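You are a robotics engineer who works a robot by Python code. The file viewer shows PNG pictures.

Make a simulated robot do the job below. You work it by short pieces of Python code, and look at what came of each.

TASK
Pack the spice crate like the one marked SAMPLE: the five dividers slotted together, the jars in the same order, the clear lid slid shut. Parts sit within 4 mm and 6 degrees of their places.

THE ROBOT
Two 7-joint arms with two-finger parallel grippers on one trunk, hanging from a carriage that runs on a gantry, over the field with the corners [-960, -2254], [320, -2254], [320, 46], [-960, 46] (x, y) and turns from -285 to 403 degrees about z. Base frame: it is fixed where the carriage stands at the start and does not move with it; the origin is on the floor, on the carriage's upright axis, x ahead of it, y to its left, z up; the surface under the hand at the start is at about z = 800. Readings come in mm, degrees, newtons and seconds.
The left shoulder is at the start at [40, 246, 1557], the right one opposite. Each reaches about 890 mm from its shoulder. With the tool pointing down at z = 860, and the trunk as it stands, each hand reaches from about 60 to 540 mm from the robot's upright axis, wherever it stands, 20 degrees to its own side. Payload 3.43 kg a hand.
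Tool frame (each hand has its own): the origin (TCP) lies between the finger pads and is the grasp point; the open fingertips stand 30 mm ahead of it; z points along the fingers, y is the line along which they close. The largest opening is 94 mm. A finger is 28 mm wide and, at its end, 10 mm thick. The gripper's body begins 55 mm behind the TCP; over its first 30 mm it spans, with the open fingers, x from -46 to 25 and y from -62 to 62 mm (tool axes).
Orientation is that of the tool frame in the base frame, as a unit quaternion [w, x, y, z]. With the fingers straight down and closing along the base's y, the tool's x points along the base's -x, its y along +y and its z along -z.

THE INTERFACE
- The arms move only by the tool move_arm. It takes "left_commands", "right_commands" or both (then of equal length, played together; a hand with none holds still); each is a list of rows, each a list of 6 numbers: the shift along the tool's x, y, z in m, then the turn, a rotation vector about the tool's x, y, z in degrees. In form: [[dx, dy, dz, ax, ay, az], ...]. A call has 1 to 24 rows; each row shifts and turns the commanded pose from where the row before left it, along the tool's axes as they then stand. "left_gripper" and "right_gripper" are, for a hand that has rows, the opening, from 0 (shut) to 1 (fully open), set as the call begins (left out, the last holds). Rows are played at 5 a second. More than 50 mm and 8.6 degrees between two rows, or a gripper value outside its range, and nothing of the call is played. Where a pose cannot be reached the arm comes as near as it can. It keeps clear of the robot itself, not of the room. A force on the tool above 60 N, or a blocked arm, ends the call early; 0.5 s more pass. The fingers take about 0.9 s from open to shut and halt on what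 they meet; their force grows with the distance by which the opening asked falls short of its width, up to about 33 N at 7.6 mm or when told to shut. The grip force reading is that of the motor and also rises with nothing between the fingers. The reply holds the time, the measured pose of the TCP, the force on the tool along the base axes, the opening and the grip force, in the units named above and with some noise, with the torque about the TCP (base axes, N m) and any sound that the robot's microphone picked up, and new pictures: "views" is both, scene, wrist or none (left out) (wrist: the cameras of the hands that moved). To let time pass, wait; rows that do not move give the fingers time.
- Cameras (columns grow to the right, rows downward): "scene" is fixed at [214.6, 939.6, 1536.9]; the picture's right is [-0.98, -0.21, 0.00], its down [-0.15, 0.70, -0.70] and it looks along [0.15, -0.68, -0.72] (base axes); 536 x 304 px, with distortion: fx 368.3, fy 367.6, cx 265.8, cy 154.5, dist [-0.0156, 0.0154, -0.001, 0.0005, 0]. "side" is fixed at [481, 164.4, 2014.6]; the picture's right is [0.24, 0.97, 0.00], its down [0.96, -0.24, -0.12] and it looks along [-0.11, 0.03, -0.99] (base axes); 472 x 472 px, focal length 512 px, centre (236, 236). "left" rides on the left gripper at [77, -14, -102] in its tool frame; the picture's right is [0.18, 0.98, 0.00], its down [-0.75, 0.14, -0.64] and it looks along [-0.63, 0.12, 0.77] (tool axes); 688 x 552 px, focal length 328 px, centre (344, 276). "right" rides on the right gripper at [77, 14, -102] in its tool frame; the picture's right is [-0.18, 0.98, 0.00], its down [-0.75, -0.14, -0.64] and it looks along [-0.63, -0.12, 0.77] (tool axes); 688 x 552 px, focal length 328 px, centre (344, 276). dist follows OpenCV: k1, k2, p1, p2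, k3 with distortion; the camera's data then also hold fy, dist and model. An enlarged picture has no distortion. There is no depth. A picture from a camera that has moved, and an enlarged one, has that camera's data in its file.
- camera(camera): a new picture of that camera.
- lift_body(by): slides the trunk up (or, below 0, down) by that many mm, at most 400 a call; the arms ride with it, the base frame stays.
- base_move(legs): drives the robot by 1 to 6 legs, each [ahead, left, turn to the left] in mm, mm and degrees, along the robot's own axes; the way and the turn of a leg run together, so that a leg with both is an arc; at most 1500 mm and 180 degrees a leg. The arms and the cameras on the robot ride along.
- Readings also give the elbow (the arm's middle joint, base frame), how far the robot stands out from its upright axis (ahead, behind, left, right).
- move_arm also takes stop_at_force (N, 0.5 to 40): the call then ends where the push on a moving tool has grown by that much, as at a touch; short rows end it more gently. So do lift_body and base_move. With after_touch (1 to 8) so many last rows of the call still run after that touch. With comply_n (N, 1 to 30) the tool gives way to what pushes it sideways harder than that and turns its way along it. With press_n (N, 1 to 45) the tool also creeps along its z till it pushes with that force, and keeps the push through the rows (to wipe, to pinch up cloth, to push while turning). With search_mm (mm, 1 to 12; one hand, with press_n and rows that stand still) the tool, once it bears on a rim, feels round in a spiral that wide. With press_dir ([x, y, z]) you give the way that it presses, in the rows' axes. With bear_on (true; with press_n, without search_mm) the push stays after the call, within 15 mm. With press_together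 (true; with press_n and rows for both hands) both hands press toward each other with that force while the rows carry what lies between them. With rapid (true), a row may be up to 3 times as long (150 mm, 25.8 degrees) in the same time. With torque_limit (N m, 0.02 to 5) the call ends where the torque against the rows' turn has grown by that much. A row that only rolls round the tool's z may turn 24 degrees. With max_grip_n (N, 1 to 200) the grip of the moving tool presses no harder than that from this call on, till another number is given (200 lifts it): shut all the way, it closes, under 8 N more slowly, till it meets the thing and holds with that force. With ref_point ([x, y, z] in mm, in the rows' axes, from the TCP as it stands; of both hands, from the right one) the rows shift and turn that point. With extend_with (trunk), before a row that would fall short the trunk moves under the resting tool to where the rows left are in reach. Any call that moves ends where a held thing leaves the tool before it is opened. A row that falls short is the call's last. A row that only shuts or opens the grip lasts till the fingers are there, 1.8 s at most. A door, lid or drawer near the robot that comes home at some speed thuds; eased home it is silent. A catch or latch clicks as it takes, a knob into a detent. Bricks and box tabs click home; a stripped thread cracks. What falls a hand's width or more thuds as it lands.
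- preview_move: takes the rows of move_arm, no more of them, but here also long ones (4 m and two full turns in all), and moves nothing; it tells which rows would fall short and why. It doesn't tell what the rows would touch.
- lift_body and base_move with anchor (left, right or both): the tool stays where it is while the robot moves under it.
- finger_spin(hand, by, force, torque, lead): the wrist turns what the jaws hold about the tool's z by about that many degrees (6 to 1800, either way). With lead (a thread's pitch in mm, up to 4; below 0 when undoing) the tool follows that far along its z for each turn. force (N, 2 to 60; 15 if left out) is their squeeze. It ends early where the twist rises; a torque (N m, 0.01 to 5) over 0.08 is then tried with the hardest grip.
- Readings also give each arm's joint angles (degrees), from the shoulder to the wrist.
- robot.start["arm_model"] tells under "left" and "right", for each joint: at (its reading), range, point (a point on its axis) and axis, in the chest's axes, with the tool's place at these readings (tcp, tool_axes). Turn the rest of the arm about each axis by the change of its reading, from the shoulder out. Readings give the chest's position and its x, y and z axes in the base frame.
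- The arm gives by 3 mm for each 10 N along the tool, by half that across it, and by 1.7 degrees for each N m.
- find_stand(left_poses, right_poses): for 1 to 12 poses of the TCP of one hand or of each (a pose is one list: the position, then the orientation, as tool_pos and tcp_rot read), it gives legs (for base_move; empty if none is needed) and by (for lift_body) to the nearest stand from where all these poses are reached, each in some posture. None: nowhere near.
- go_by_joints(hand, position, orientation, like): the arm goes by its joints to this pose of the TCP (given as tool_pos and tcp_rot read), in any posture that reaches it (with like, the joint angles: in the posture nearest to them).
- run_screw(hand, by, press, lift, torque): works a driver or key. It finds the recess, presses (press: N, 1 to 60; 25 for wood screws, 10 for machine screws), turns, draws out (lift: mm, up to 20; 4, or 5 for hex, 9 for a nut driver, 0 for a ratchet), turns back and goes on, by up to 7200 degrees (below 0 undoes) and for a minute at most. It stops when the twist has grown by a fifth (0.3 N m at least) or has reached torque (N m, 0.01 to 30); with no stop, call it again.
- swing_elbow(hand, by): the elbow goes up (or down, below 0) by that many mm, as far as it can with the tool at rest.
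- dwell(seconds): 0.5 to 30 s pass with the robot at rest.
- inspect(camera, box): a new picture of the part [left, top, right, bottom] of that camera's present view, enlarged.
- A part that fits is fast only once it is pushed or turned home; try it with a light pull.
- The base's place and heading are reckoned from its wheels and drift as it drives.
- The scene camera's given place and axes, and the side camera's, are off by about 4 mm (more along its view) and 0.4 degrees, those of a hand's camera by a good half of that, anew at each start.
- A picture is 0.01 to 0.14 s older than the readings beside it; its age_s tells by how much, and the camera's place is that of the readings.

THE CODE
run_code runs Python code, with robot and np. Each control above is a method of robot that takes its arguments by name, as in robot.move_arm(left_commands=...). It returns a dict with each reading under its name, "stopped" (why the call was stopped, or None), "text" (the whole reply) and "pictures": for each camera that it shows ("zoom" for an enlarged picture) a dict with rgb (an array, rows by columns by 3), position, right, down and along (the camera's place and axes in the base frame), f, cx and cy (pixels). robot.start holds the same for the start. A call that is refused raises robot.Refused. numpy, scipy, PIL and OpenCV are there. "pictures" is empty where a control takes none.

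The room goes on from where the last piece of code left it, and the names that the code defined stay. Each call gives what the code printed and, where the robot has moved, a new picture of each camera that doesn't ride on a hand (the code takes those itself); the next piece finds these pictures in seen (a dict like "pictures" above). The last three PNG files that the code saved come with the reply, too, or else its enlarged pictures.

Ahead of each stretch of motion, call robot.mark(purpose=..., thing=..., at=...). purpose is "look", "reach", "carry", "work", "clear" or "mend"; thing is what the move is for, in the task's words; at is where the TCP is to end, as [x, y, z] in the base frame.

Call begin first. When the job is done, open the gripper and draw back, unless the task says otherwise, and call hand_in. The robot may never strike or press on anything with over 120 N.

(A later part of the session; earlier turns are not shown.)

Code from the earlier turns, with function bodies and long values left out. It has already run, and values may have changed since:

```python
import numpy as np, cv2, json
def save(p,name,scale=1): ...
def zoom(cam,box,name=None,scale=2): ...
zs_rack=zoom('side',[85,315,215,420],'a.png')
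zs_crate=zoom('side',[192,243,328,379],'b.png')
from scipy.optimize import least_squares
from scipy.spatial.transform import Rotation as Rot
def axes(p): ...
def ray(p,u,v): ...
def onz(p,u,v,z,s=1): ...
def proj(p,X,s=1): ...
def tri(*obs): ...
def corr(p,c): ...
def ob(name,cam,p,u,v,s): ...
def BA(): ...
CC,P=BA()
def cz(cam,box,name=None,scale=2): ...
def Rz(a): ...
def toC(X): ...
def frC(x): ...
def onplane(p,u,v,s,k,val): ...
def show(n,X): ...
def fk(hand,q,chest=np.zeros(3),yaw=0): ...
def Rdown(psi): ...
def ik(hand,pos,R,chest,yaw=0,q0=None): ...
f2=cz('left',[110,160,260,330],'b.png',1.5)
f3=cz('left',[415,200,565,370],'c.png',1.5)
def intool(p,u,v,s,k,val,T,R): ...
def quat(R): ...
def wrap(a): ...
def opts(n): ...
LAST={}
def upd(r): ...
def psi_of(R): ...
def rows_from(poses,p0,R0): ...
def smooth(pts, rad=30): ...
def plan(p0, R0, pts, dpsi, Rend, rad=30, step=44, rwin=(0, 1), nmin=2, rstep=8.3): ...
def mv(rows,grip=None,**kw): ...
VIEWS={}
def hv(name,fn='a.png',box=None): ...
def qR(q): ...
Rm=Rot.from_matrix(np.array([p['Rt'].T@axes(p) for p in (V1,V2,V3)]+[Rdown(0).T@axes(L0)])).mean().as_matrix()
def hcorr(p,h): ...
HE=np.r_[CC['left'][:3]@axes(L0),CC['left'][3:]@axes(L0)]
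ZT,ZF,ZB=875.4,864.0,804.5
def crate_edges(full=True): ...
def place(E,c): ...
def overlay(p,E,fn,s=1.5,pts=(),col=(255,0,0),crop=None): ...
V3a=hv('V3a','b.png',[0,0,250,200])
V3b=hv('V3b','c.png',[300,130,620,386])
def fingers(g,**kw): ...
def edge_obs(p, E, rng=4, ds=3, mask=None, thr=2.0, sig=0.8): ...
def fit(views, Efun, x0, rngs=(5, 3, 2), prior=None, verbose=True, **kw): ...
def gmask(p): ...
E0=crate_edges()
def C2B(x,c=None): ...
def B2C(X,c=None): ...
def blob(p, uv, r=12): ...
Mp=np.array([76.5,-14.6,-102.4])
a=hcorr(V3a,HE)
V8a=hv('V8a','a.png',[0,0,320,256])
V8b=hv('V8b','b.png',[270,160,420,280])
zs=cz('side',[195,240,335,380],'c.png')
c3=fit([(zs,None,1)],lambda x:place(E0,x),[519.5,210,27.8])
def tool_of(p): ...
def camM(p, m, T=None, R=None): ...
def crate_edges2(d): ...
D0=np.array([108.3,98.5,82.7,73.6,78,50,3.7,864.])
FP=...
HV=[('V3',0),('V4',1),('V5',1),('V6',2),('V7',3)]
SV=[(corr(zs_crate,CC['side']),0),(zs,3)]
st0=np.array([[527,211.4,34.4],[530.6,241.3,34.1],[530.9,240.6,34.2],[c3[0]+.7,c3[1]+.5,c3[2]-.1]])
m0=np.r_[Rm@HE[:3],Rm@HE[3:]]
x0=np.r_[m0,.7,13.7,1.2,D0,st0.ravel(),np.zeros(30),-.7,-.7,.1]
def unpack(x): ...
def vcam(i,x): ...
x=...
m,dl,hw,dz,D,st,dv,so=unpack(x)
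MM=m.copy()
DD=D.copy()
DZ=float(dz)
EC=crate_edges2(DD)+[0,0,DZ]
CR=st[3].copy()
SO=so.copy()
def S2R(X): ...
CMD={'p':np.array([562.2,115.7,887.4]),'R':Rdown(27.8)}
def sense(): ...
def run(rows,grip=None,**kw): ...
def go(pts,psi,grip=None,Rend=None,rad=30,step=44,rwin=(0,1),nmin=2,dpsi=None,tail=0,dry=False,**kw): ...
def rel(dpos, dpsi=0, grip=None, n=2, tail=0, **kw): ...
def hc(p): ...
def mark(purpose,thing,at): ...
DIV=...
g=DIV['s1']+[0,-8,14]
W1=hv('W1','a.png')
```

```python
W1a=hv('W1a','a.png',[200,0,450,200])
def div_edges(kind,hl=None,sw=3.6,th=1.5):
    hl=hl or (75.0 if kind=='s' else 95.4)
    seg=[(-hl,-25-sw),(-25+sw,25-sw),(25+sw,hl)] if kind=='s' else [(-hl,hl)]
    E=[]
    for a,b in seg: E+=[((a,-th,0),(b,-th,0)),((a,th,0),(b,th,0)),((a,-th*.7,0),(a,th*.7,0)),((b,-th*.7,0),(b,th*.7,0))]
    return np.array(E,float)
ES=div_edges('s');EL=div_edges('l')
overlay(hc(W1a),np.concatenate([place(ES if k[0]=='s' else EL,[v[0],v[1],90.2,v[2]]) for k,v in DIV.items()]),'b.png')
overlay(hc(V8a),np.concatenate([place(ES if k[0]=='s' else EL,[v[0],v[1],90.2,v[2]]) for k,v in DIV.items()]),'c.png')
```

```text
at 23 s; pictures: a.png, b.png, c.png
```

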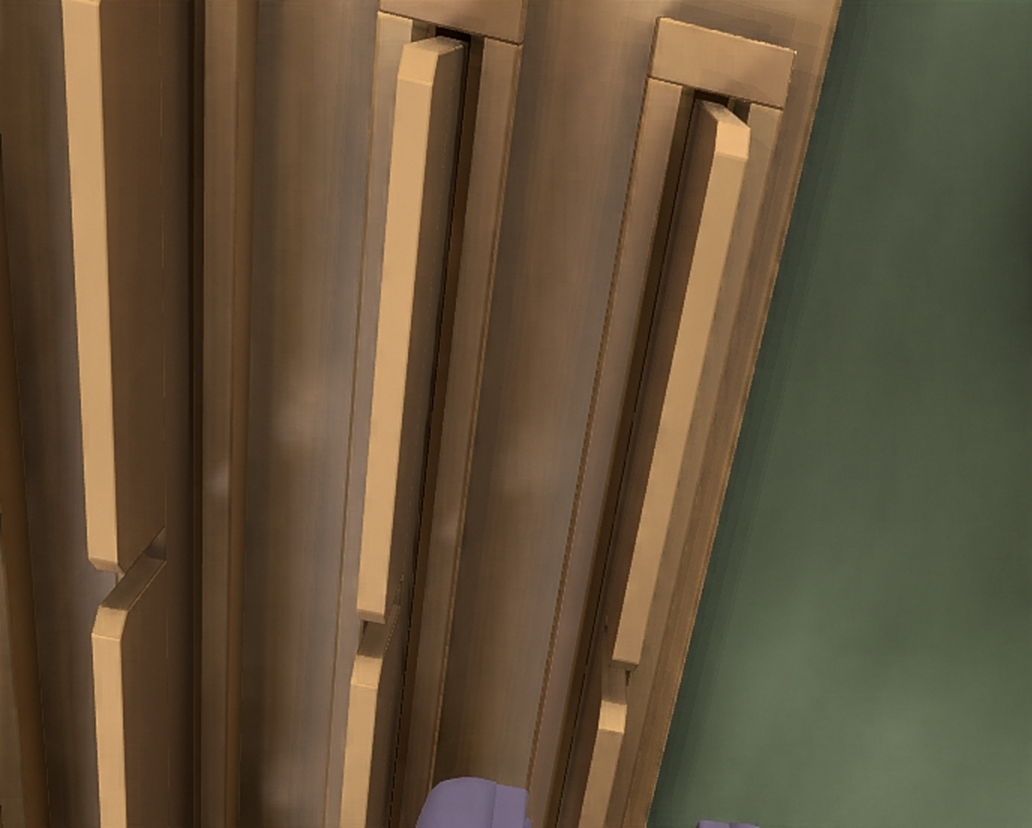

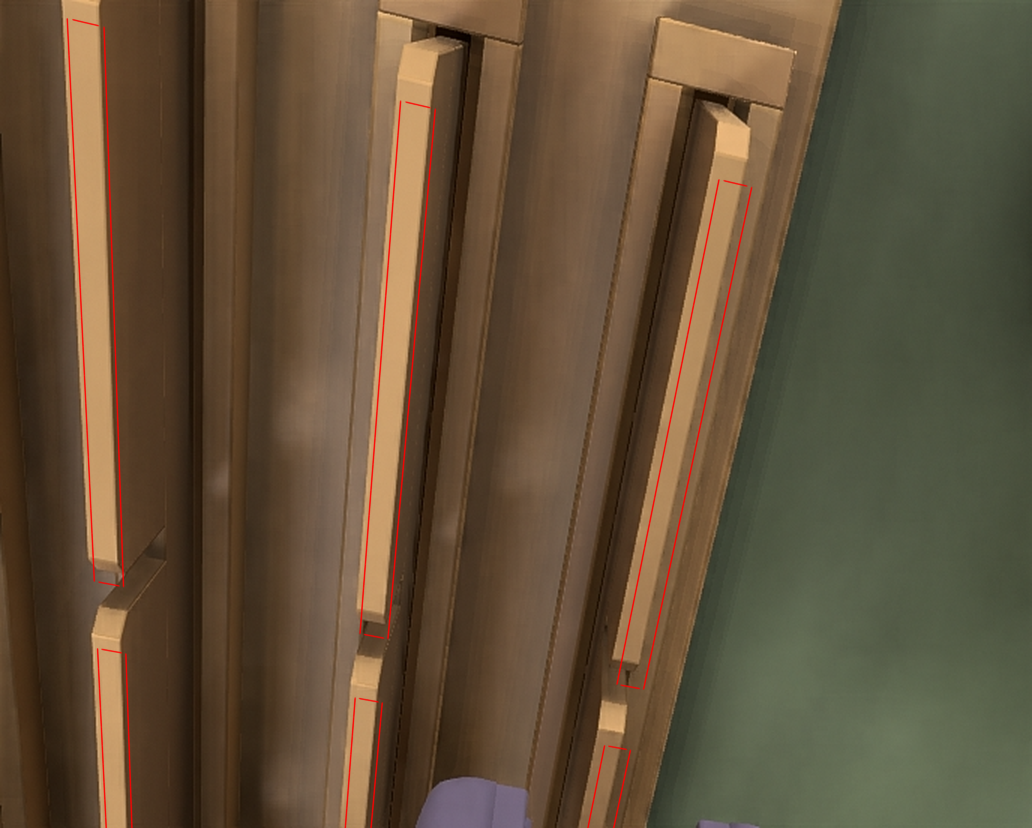

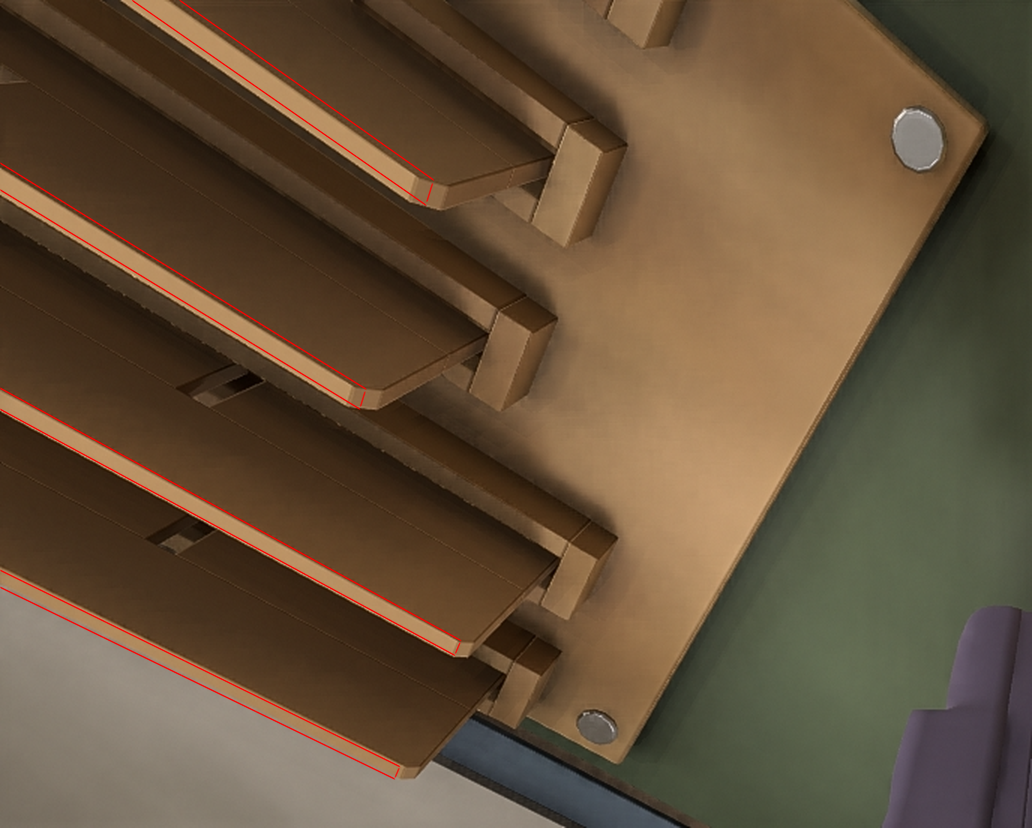

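```python
a=hc(W1a);z=848.3
for n,pts in dict(s1=[(731,156),(736,125),(626,661),(610,730),(614,703)],s2=[(416,81),(421,47),(371,611),(365,684),(370,656)],s3=[(102,562),(107,636),(114,608)]).items():
    print(n,[onz(a,*uv,z,1.5)[:2].round(1) for uv in pts],'lower',[onz(a,*uv,z-2.5,1.5)[:2].round(1) for uv in pts])
b=hc(V8a)
print('V8a ends',[onz(b,*uv,z,1.5)[:2].round(1) for uv in [(412,188),(350,395),(456,646),(400,770)]])
print('end face',tri((a,736,125,1.5),(corr(dict(zs_rack,position=zs_rack['position']),CC['side']),182,369,2)))
print('holder top', onz(a,725,66,820,1.5), onz(a,725,66,818,1.5))
ES=div_edges('s',74.6,4.3)
for k in('s1','s2','s3'):
    v=DIV[k];xx=fit([(a,gmask(a),1),(hc(W1),gmask(W1),1)],lambda x:place(ES,np.r_[x,848.3]),[v[0]+(.7 if k=='s1' else .3),v[1]-2.2,90.2],rngs=(3,2),ds=1.5)
    DIV[k]=np.r_[xx[:2],848.3,xx[2]]
```

```text
s1 [array([ 534.1, -134.1]), array([ 534.2, -136.3]), array([534.1, -88.6]), array([534.3, -80.6]), array([534.5, -83.8])] lower [array([ 533.9, -134. ]), array([ 534. , -136.2]), array([533.9, -87.7]), array([534.1, -79.6]), array([534.2, -82.8])]
s2 [array([ 561.9, -134.1]), array([ 561.7, -136.5]), array([561.9, -88.8]), array([561.9, -80.7]), array([561.6, -83.9])] lower [array([ 562.1, -134. ]), array([ 561.9, -136.4]), array([562.1, -87.9]), array([562.1, -79.7]), array([561.8, -82.9])]
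s3 [array([589.9, -88.5]), array([589.7, -80.7]), array([588.8, -83.9])] lower [array([590.6, -87.6]), array([590.4, -79.7]), array([589.5, -82.9])]
V8a ends [array([561.8,  15.8]), array([589.4,  15.9]), array([616.6,  36.8]), array([644.5,  36.4])]
end face (array([ 534.86, -136.22,  850.43]), [0.5, 0.5])
holder top [ 533.96 -139.72  820.  ] [ 533.8  -139.69  818.  ]
fit [534.21 -59.6   89.95] n [79, 109] med 0.16
fit [561.96 -59.4   89.99] n [87, 101] med 0.11
fit [589.78 -59.95  90.01] n [90, 166] med 0.1
at 23 s; pictures: none, as the robot has not moved
```

```python
def to(tg,psi,**kw):
    # straight move by the difference between the target and the pose as now estimated
    return rel(np.array(tg,float)-LAST['ep'],wrap(psi-psi_of(LAST['eR'])),**kw)
def fingers(g,**kw):
    r=upd(robot.move_arm(left_commands=[[0]*6],left_gripper=g/94,**kw));sense()
    print('grip: est',LAST['ep'].round(1),'psi %.2f'%psi_of(LAST['eR']),'F',r['left_ft_force'],'T',r['left_torque'],'gap',r['left_finger_gap'],r['left_grasp_force'],r['stopped'],r.get('sound',''));return r
g=np.array([534.2,-67.3,862.3])
r=to(g,90.0,n=3,stop_at_force=8)
assert r['stopped'] is None
r=fingers(0,max_grip_n=25)
W2=hv('W2','a.png');W2a=hv('W2a','b.png',[250,0,500,200])
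```

```text
3 rows; t 24.2 pos [534.1, -68.5, 860.3] psi 89.68 F [-0.1, -0.7, -0.1] T [0.02, -0.03, 0.02] gap 16.9 0.1 q [0.6, -9.7, -39.4, 69.8, 27.5, -74.6, 102.8] chest 1499.7 stopped None
   est [534.5 -68.6 860.9] minus cmd [ 0.7 -0.8  0.6] [-0.17 -0.04 -0.21]
grip: est [534.2 -68.9 861.5] psi 89.76 F [-0.1, -1.1, -0.4] T [0.01, 0.02, 0.03] gap 2.1 33.0 None
at 25 s; pictures: scene, side, a.png, b.png
```

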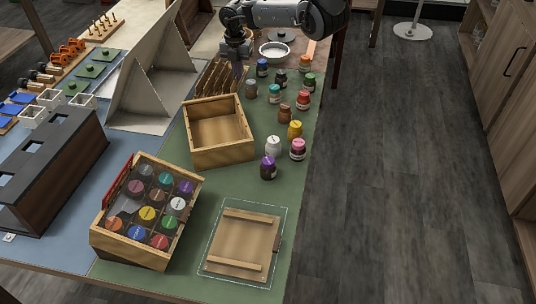

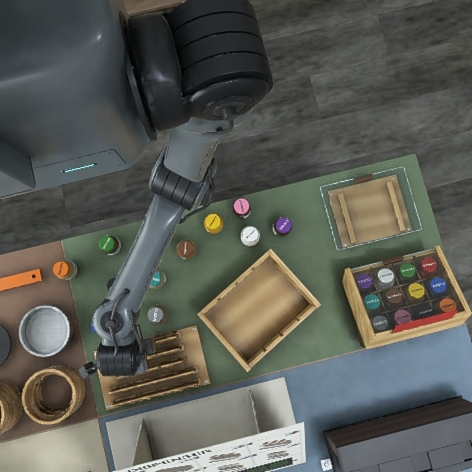

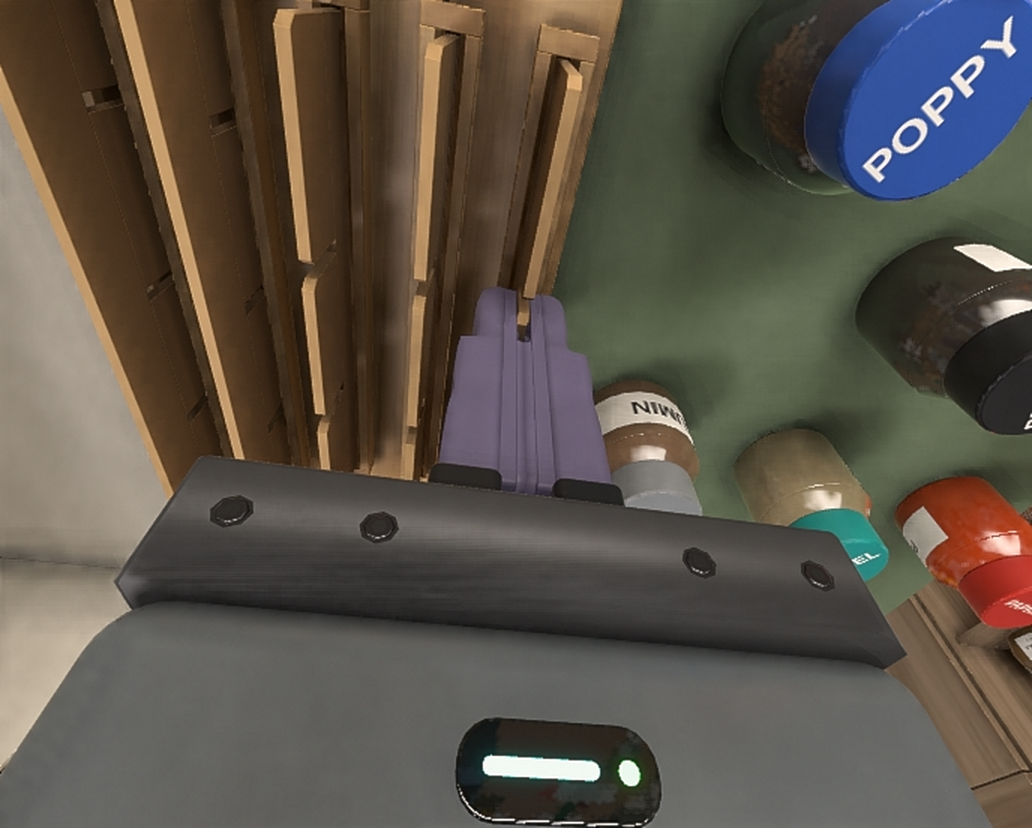

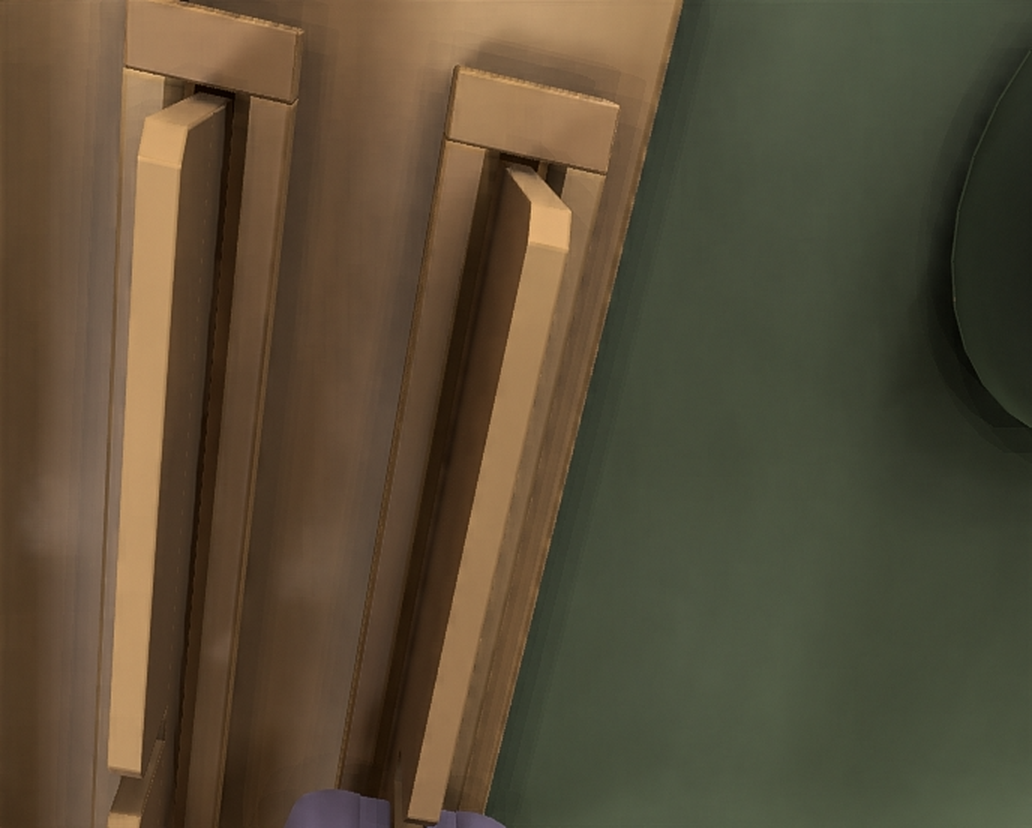

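```python
def tcam(p): return camM(p,MM,np.zeros(3),np.eye(3))
def inhand(p,kind,x0,z0):
    E=ES if kind=='s' else EL
    E=E[:8] if False else E
    x=fit([(tcam(p),gmask(p),1)],lambda x:place(E,[x[0],x[1],x[2],z0]),[x0,0,0],rngs=(6,3,2),ds=1,prior=np.array([5,1,.5]))
    return x
ih=inhand(W2a,'s',-9.6,13.2)
print([onz(tcam(W2a),*uv,z,1.5).round(1) for uv,z in[((548,248),13.2),((550,208),15.6),((423,820),13.2)]])
tg=C2B([ih[0],50.08,939])
mark('carry','short divider',C2B([ih[0],50.08,861]))
p0=CMD['p']
pts=[p0+[0,0,88],C2B([ih[0],50.08,956]),tg]
print(go(pts,27.6,rad=[52,16],rwin=(.16,.92),dry=True))
r=go(pts,27.6,rad=[52,16],rwin=(.16,.92))
W3=hv('W3','a.png');W3a=hv('W3a','b.png',[270,0,520,200])
```

```text
fit [-9.6  -0.06 -0.14] n [86] med 0.43
[array([66.2, -0.2, 13.2]), array([68.3, -0.4, 15.6]), array([20.7, -0.1, 13.2])]
(11, 'every row is in reach')
11 rows; t 27.6 pos [486.7, 252.9, 937.1] psi 27.29 F [-0.3, -0.6, 1.0] T [-0.03, 0.03, -0.03] gap 1.9 32.5 q [-22.6, -4.5, 10.5, 110.7, -2.3, -87.6, 18.1] chest 1499.7 stopped None
   est [486.8 253.1 937.5] minus cmd [-1.   2.4 -1.5] [-0.07 -0.13 -0.28]
at 28 s; pictures: scene, side, a.png, b.png
```

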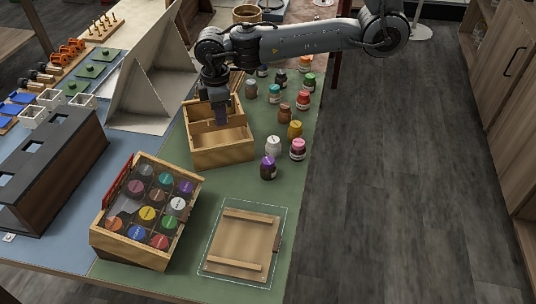

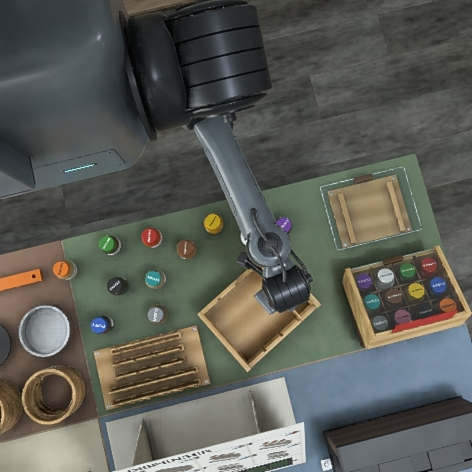

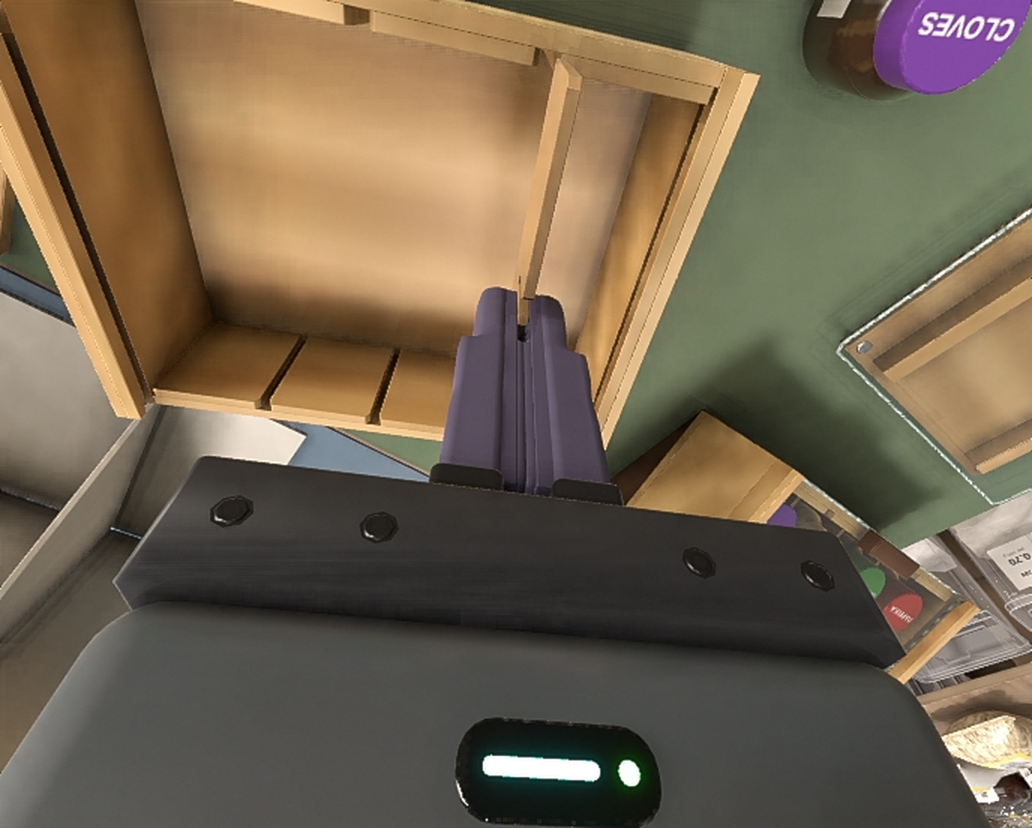

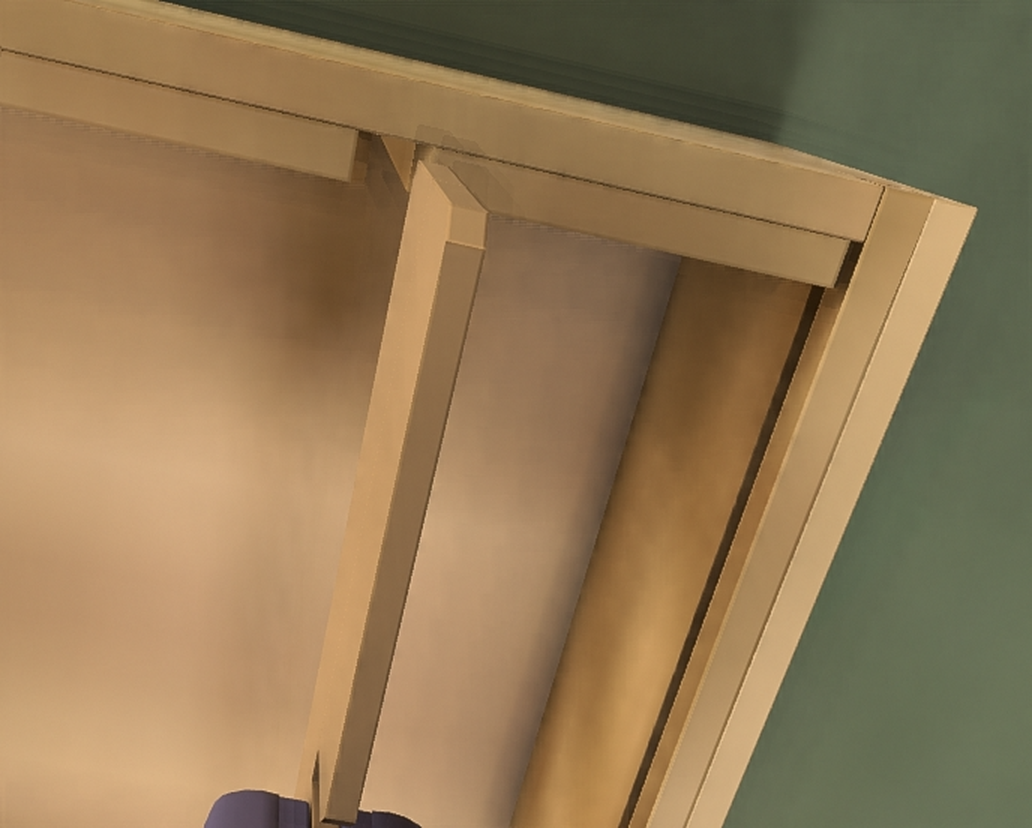

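```python
def polymask(p,X,base=None,grow=7):
    m=np.zeros(p['rgb'].shape[:2],np.uint8);uv=proj(p,X)
    cv2.fillConvexPoly(m,cv2.convexHull(np.clip(uv,-3000,3000).round().astype(np.int32)),1);m=cv2.dilate(m,np.ones((grow,grow),np.uint8))
    return m if base is None else m|base
def box(x0,x1,y0,y1,z0,z1): return np.array([(x,y,z) for x in(x0,x1) for y in(y0,y1) for z in(z0,z1)],float)
def crate_fit(pics,held=None,fn='c.png',E=None,c0=None,rngs=(7,4,2)):
    E=EC if E is None else E;vs=[]
    for p in pics:
        mk=gmask(p)
        if held is not None: mk=polymask(tcam(p),held,mk)
        vs.append((hc(p),mk,327.6/p['f'] if p['f']<400 else .7))
    x=fit(vs,lambda x:place(E,x),np.r_[CR if c0 is None else c0,0],rngs=rngs,ds=2)
    if fn: overlay(hc(pics[0]),place(E,x),fn)
    return x
cf=crate_fit([W3,W3a],box(-60,69,-1.5,1.5,13,56))
def div_in_crate(cf,xc,hl):
    T,R=LAST['ep'],LAST['eR']
    return [B2C(T+R@np.array([xc+s*hl,0,55]),cf).round(1) for s in(1,-1)]
print(div_in_crate(cf,-8.6,77),psi_of(LAST['eR'])-cf[2])
zs=cz('side',[195,240,335,380]);print(fit([(zs,None,1)],lambda x:place(crate_edges2(DD),x),CR+SO)-SO)
zc=cz('scene',[170,85,265,145],'a.png')
```

```text
fit [519.34 210.2   27.67  -1.23] n [458, 123] med 0.12
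[array([-77.2,  53.4, 882.4]), array([ 76.8,  52.5, 882.6])] -0.346327182564945
fit [520.23 208.42  27.84] n [405] med 0.06
[519.49 210.76  27.59]
at 28 s; pictures: c.png, a.png
```

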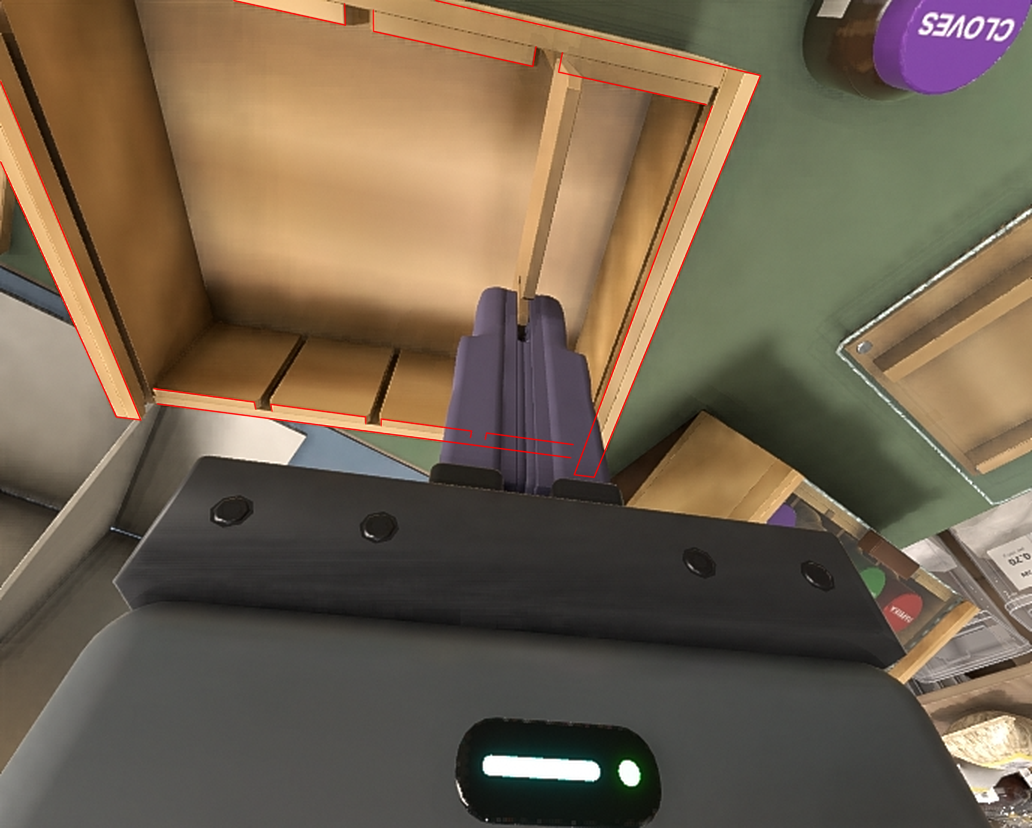

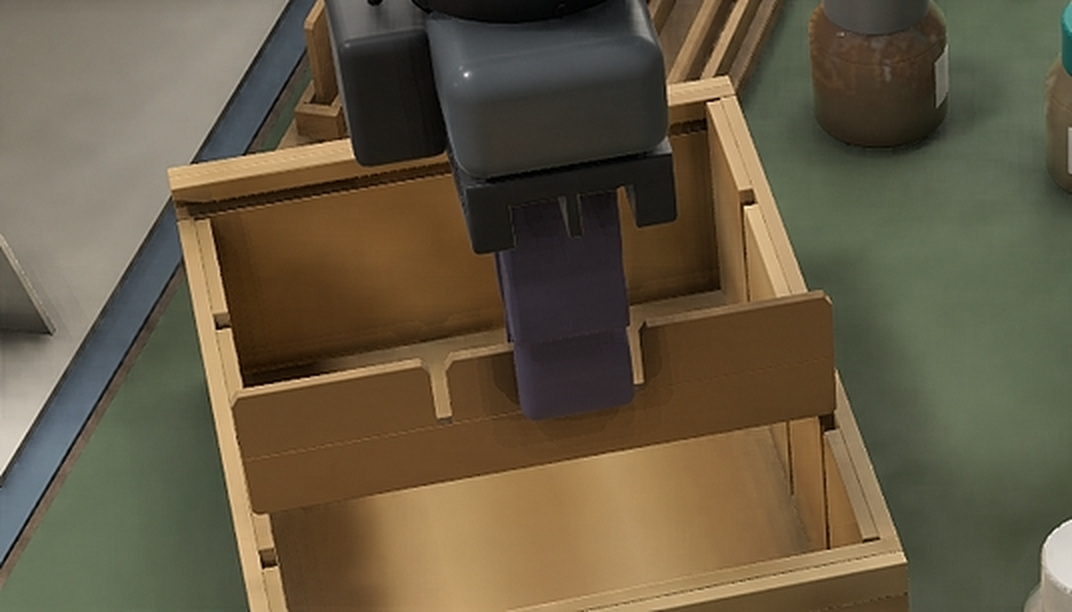

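```python
tg=C2B([-8.6,50.08,LAST['ep'][2]-3.5],cf)
r=to(tg,cf[2],n=1,tail=1)
W4=hv('W4',None);W4a=hv('W4a','b.png',[270,0,520,200])
cf=crate_fit([W4,W4a],box(-60,69,-1.5,1.5,13,56),fn=None)
print(div_in_crate(cf,-8.6,77),psi_of(LAST['eR'])-cf[2])
```

```text
2 rows; t 28.1 pos [487.8, 249.9, 933.9] psi 27.88 F [0.1, 0.4, 0.4] T [0.0, 0.0, 0.0] gap 1.9 33.4 q [-22.4, -4.0, 9.6, 109.8, -1.7, -87.0, 19.1] chest 1499.7 stopped None
   est [488.7 249.8 934.3] minus cmd [-0.6  1.2 -1. ] [ 0.01 -0.12 -0.11]
fit [519.74 209.85  27.71  -0.32] n [464, 122] med 0.11
[array([-77.2,  49.6, 879.1]), array([ 76.8,  49.8, 879.4])] 0.08706590844974116
at 28 s; pictures: scene, side, b.png
```

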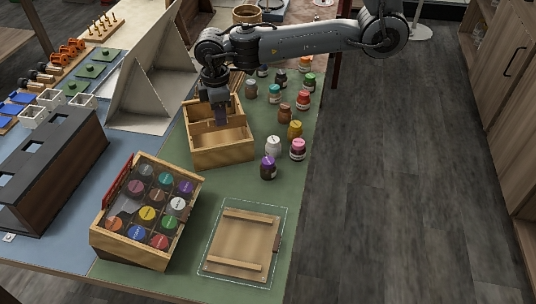

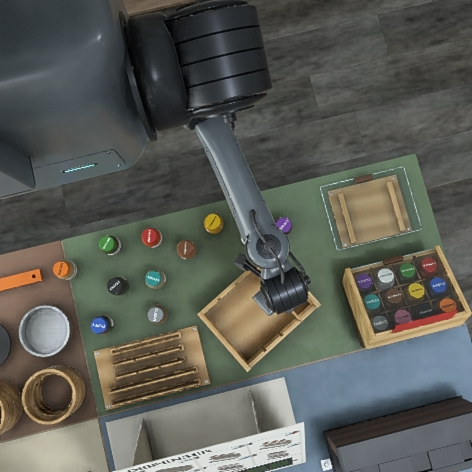

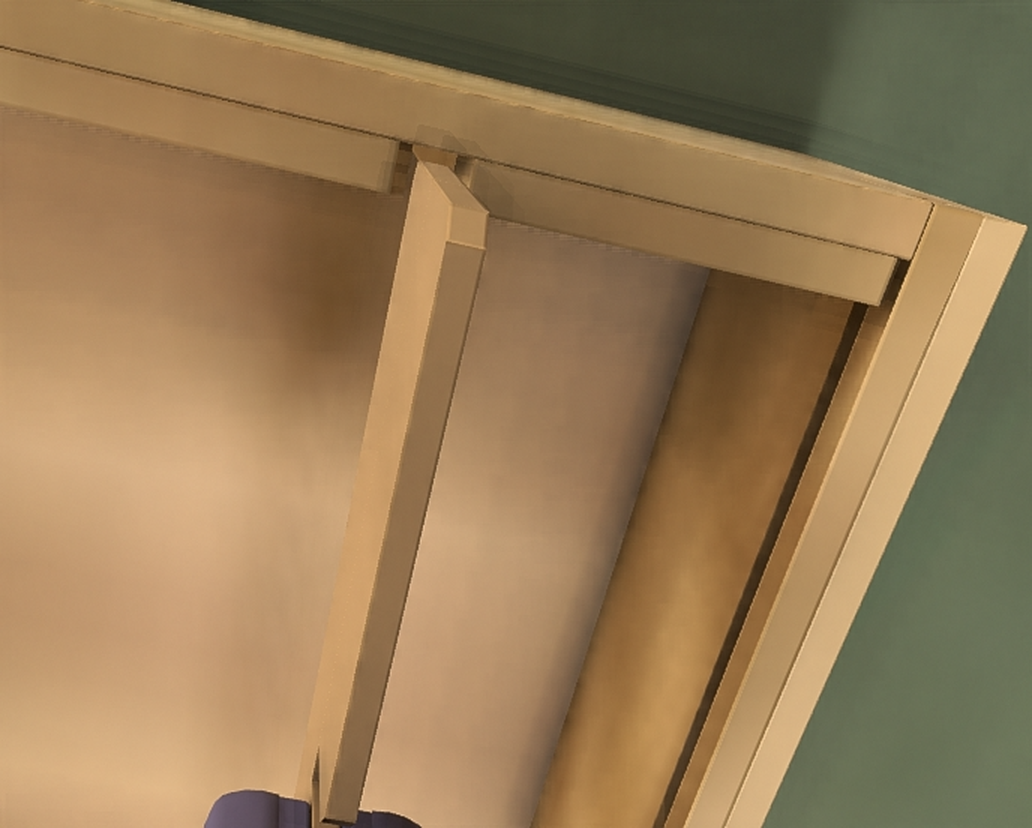

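```python
tg=C2B([-8.5,50.08,LAST['ep'][2]-75],cf)
r=to(tg,cf[2],n=6,stop_at_force=5)
W5=hv('W5','a.png')
cf=crate_fit([W5],box(-60,69,-1.5,1.5,13,56),fn=None)
print(div_in_crate(cf,-8.6,77),psi_of(LAST['eR'])-cf[2])
```

```text
6 rows; t 31.5 pos [489.9, 250.1, 860.3] psi 28.02 F [0.2, 0.3, 0.4] T [-0.03, -0.02, 0.0] gap 1.9 33.6 q [-19.7, -2.4, 9.3, 95.8, -4.0, -75.9, 22.1] chest 1497.1 stopped None
   est [489.5 249.5 860.8] minus cmd [0.1 0.3 0.7] [-0.07 -0.07  0.1 ]
fit [521.06 208.99  27.92  -0.03] n [197] med 0.19
[array([-77.3,  50.4, 805.7]), array([ 76.7,  50.4, 805.9])] -0.015868666838883883
at 32 s; pictures: scene, side, a.png
```

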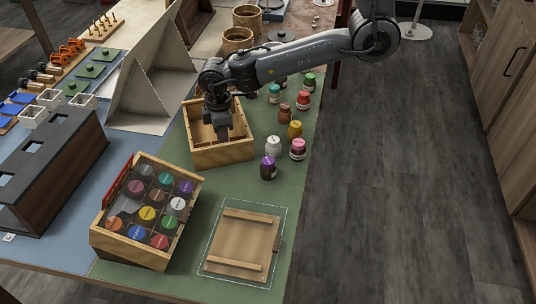

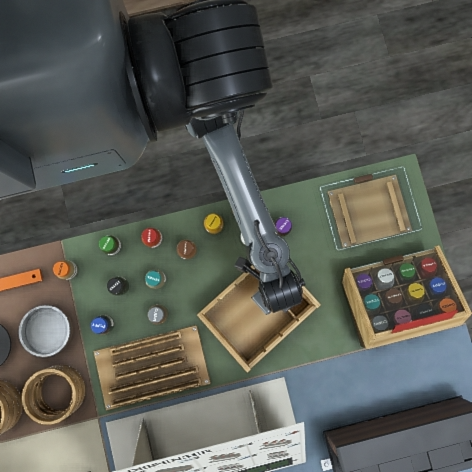

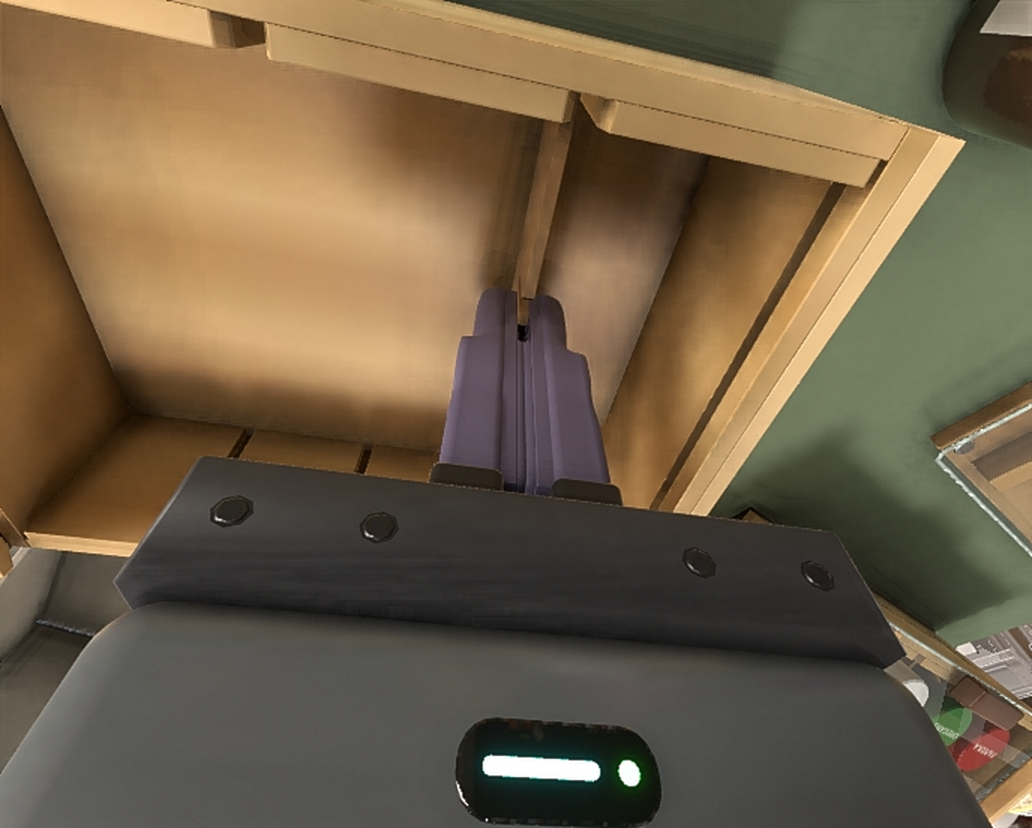

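```python
def to_rack(k,off,hover=26):
    v=DIV[k];g=np.array([v[0],v[1]-off,862.3])
    mark('reach','short divider' if k[0]=='s' else 'long divider',g)
    p0=CMD['p'];return go([np.r_[p0[:2],930],g+[0,0,64],g+[0,0,hover]],90.0,grip=17,rad=[22,26],rwin=(.14,.9))
def rack_fit(k,fn='a.png'):
    p=hv('w',fn);pa=hv('wa',None,[300,0,550,200]);v=DIV[k];E=ES if k[0]=='s' else EL
    xx=fit([(hc(pa),gmask(pa),1),(hc(p),gmask(p),1)],lambda x:place(E,np.r_[x,848.3]),[v[0],v[1],90.0],rngs=(9,4,2),ds=1,prior=np.array([4,4,1.]))
    overlay(hc(pa),place(E,np.r_[xx,848.3]),'b.png');return xx
mark('clear','short divider',CMD['p']+[0,0,60])
r=fingers(17)
r=to_rack('s2',8.5)
xx=rack_fit('s2')
zc=cz('scene',[170,85,265,175],'c.png')
```

```text
grip: est [489.4 249.4 860.7] psi 27.90 F [0.2, -0.1, -0.3] T [-0.01, -0.01, -0.02] gap 17.1 0.0 None 
11 rows; t 35.3 pos [562.1, -67.7, 888.6] psi 89.84 F [-0.3, -1.2, 0.8] T [0.01, 0.0, -0.02] gap 17.1 0.0 q [3.8, -9.5, -39.5, 71.8, 28.0, -79.5, 102.4] chest 1497.1 stopped None
   est [562.6 -67.4 888.9] minus cmd [0.6 0.6 0.6] [-0.06 -0.06 -0.18]
fit [562.36 -59.52  89.94] n [107, 162] med 0.17
at 35 s; pictures: scene, side, a.png, b.png, c.png
```

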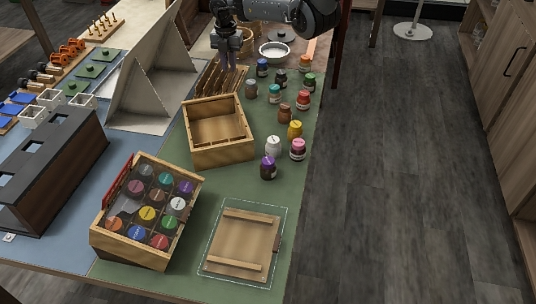

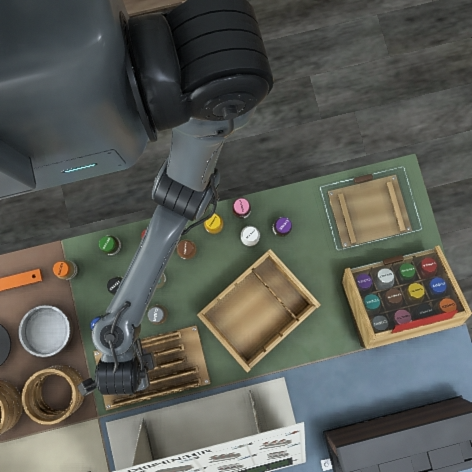

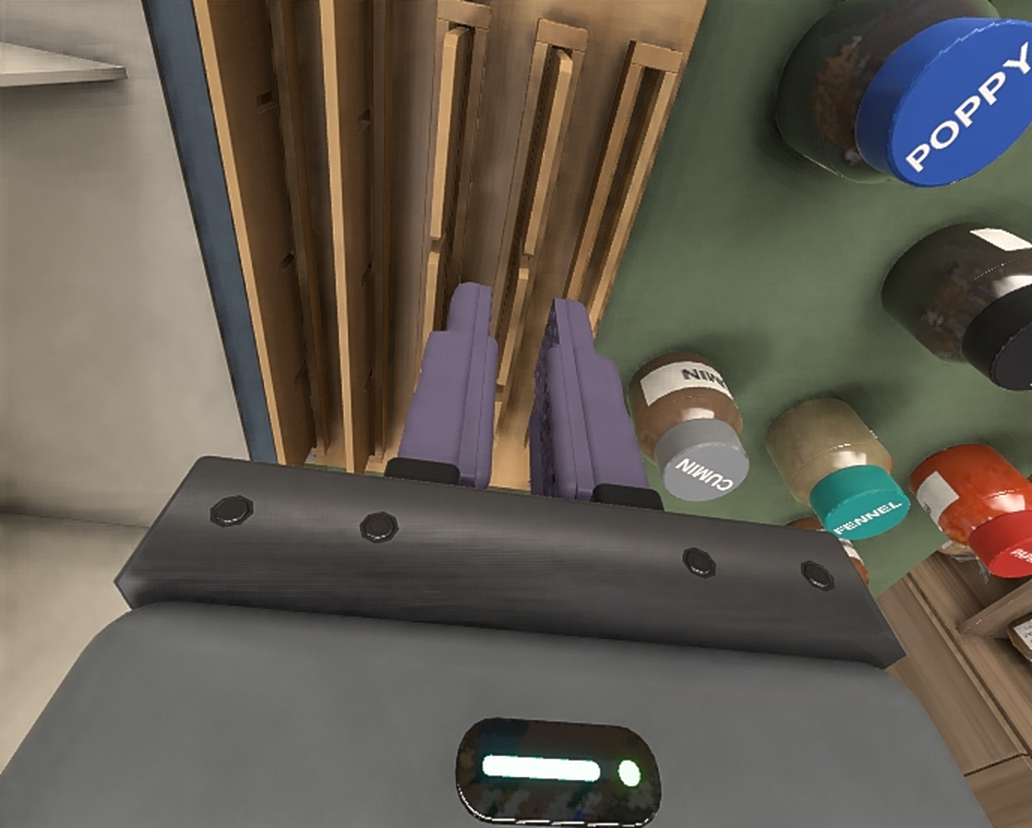

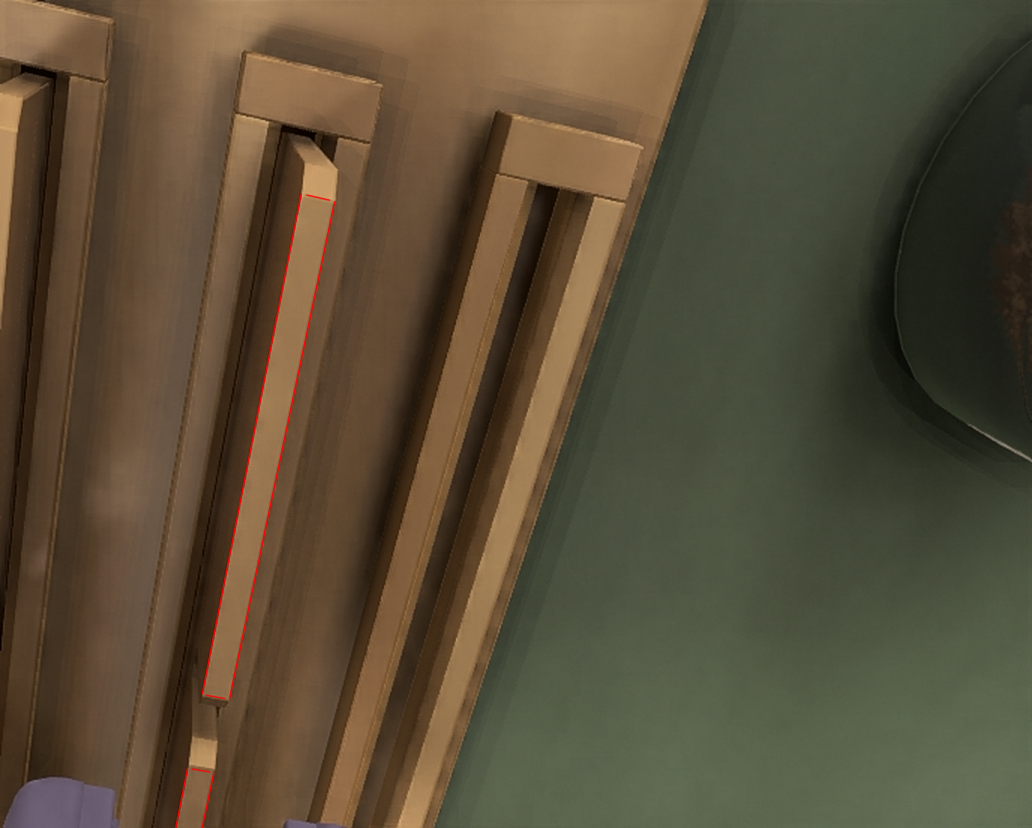

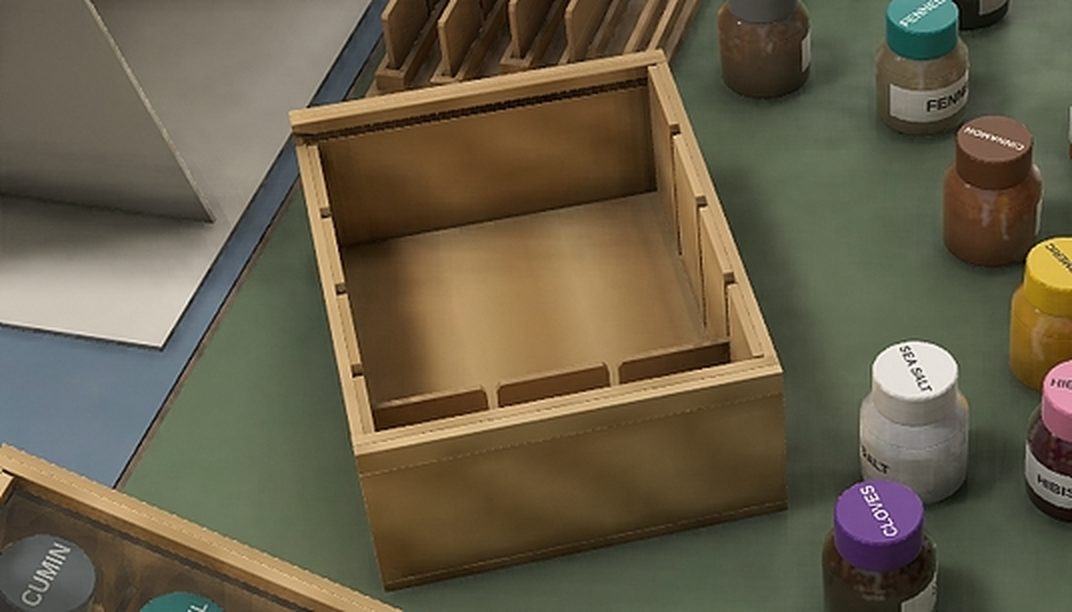

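```python
def side_crate(fn=None,E=None):
    zs=cz('side',[190,238,332,380],fn);x=fit([(zs,None,1)],lambda x:place(crate_edges2(DD) if E is None else E,x),CR+SO,rngs=(6,3,2))-SO;return x,zs
def pick_div(k,xx,off):
    r=to([xx[0],xx[1]-off,862.3],xx[2],n=3,stop_at_force=8)
    assert r['stopped'] is None
    r=fingers(0)
    assert 1<r['left_finger_gap']<4
    return inhand2(k,-(xx[1]-LAST['ep'][1]),LAST['ep'][2]-848.3)
def inhand2(k,x0,z0):
    pa=hv('ih',None,[270,0,520,200]);E=ES if k[0]=='s' else EL
    E=np.concatenate([E[:4],E[7:8]]) if False else E
    Et=np.array([e for e in E if max(e[0,0],e[1,0])>28]) if k[0]=='s' else E
    Et=np.concatenate([Et]+[[e for e in Et if abs(e[0,0]-e[1,0])<.1]]*4)
    x=fit([(tcam(pa),gmask(pa),1)],lambda x:place(Et,x),[x0,0,0,z0],rngs=(8,4,2),ds=1,prior=np.array([3,1,.5,.5]),thr=1)
    overlay(tcam(pa),place(Et,x),'b.png');return x
CRs,_=side_crate();print(CRs)
CR=CRs+[.2,-.7,.1]
ih=pick_div('s2',xx,8.5)
```

```text
fit [520.92 207.5   28.06] n [492] med 0.07
[520.18 209.84  27.8 ]
3 rows; t 37.3 pos [562.0, -68.1, 861.5] psi 90.24 F [0.5, -0.4, 0.4] T [-0.01, 0.0, -0.01] gap 17.1 0.0 q [5.3, -7.8, -38.6, 67.2, 11.4, -75.9, 118.4] chest 1497.1 stopped None
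   est [562.7 -68.3 861.9] minus cmd [0.9 0.2 0.1] [ 0.01 -0.06  0.15]
grip: est [562.6 -68.2 861.7] psi 90.25 F [0.5, -0.8, -1.3] T [-0.01, -0.01, 0.01] gap 1.9 32.9 None 
fit [-8.4   0.14  0.01 16.35] n [100] med 0.06
at 38 s; pictures: scene, side, b.png
```

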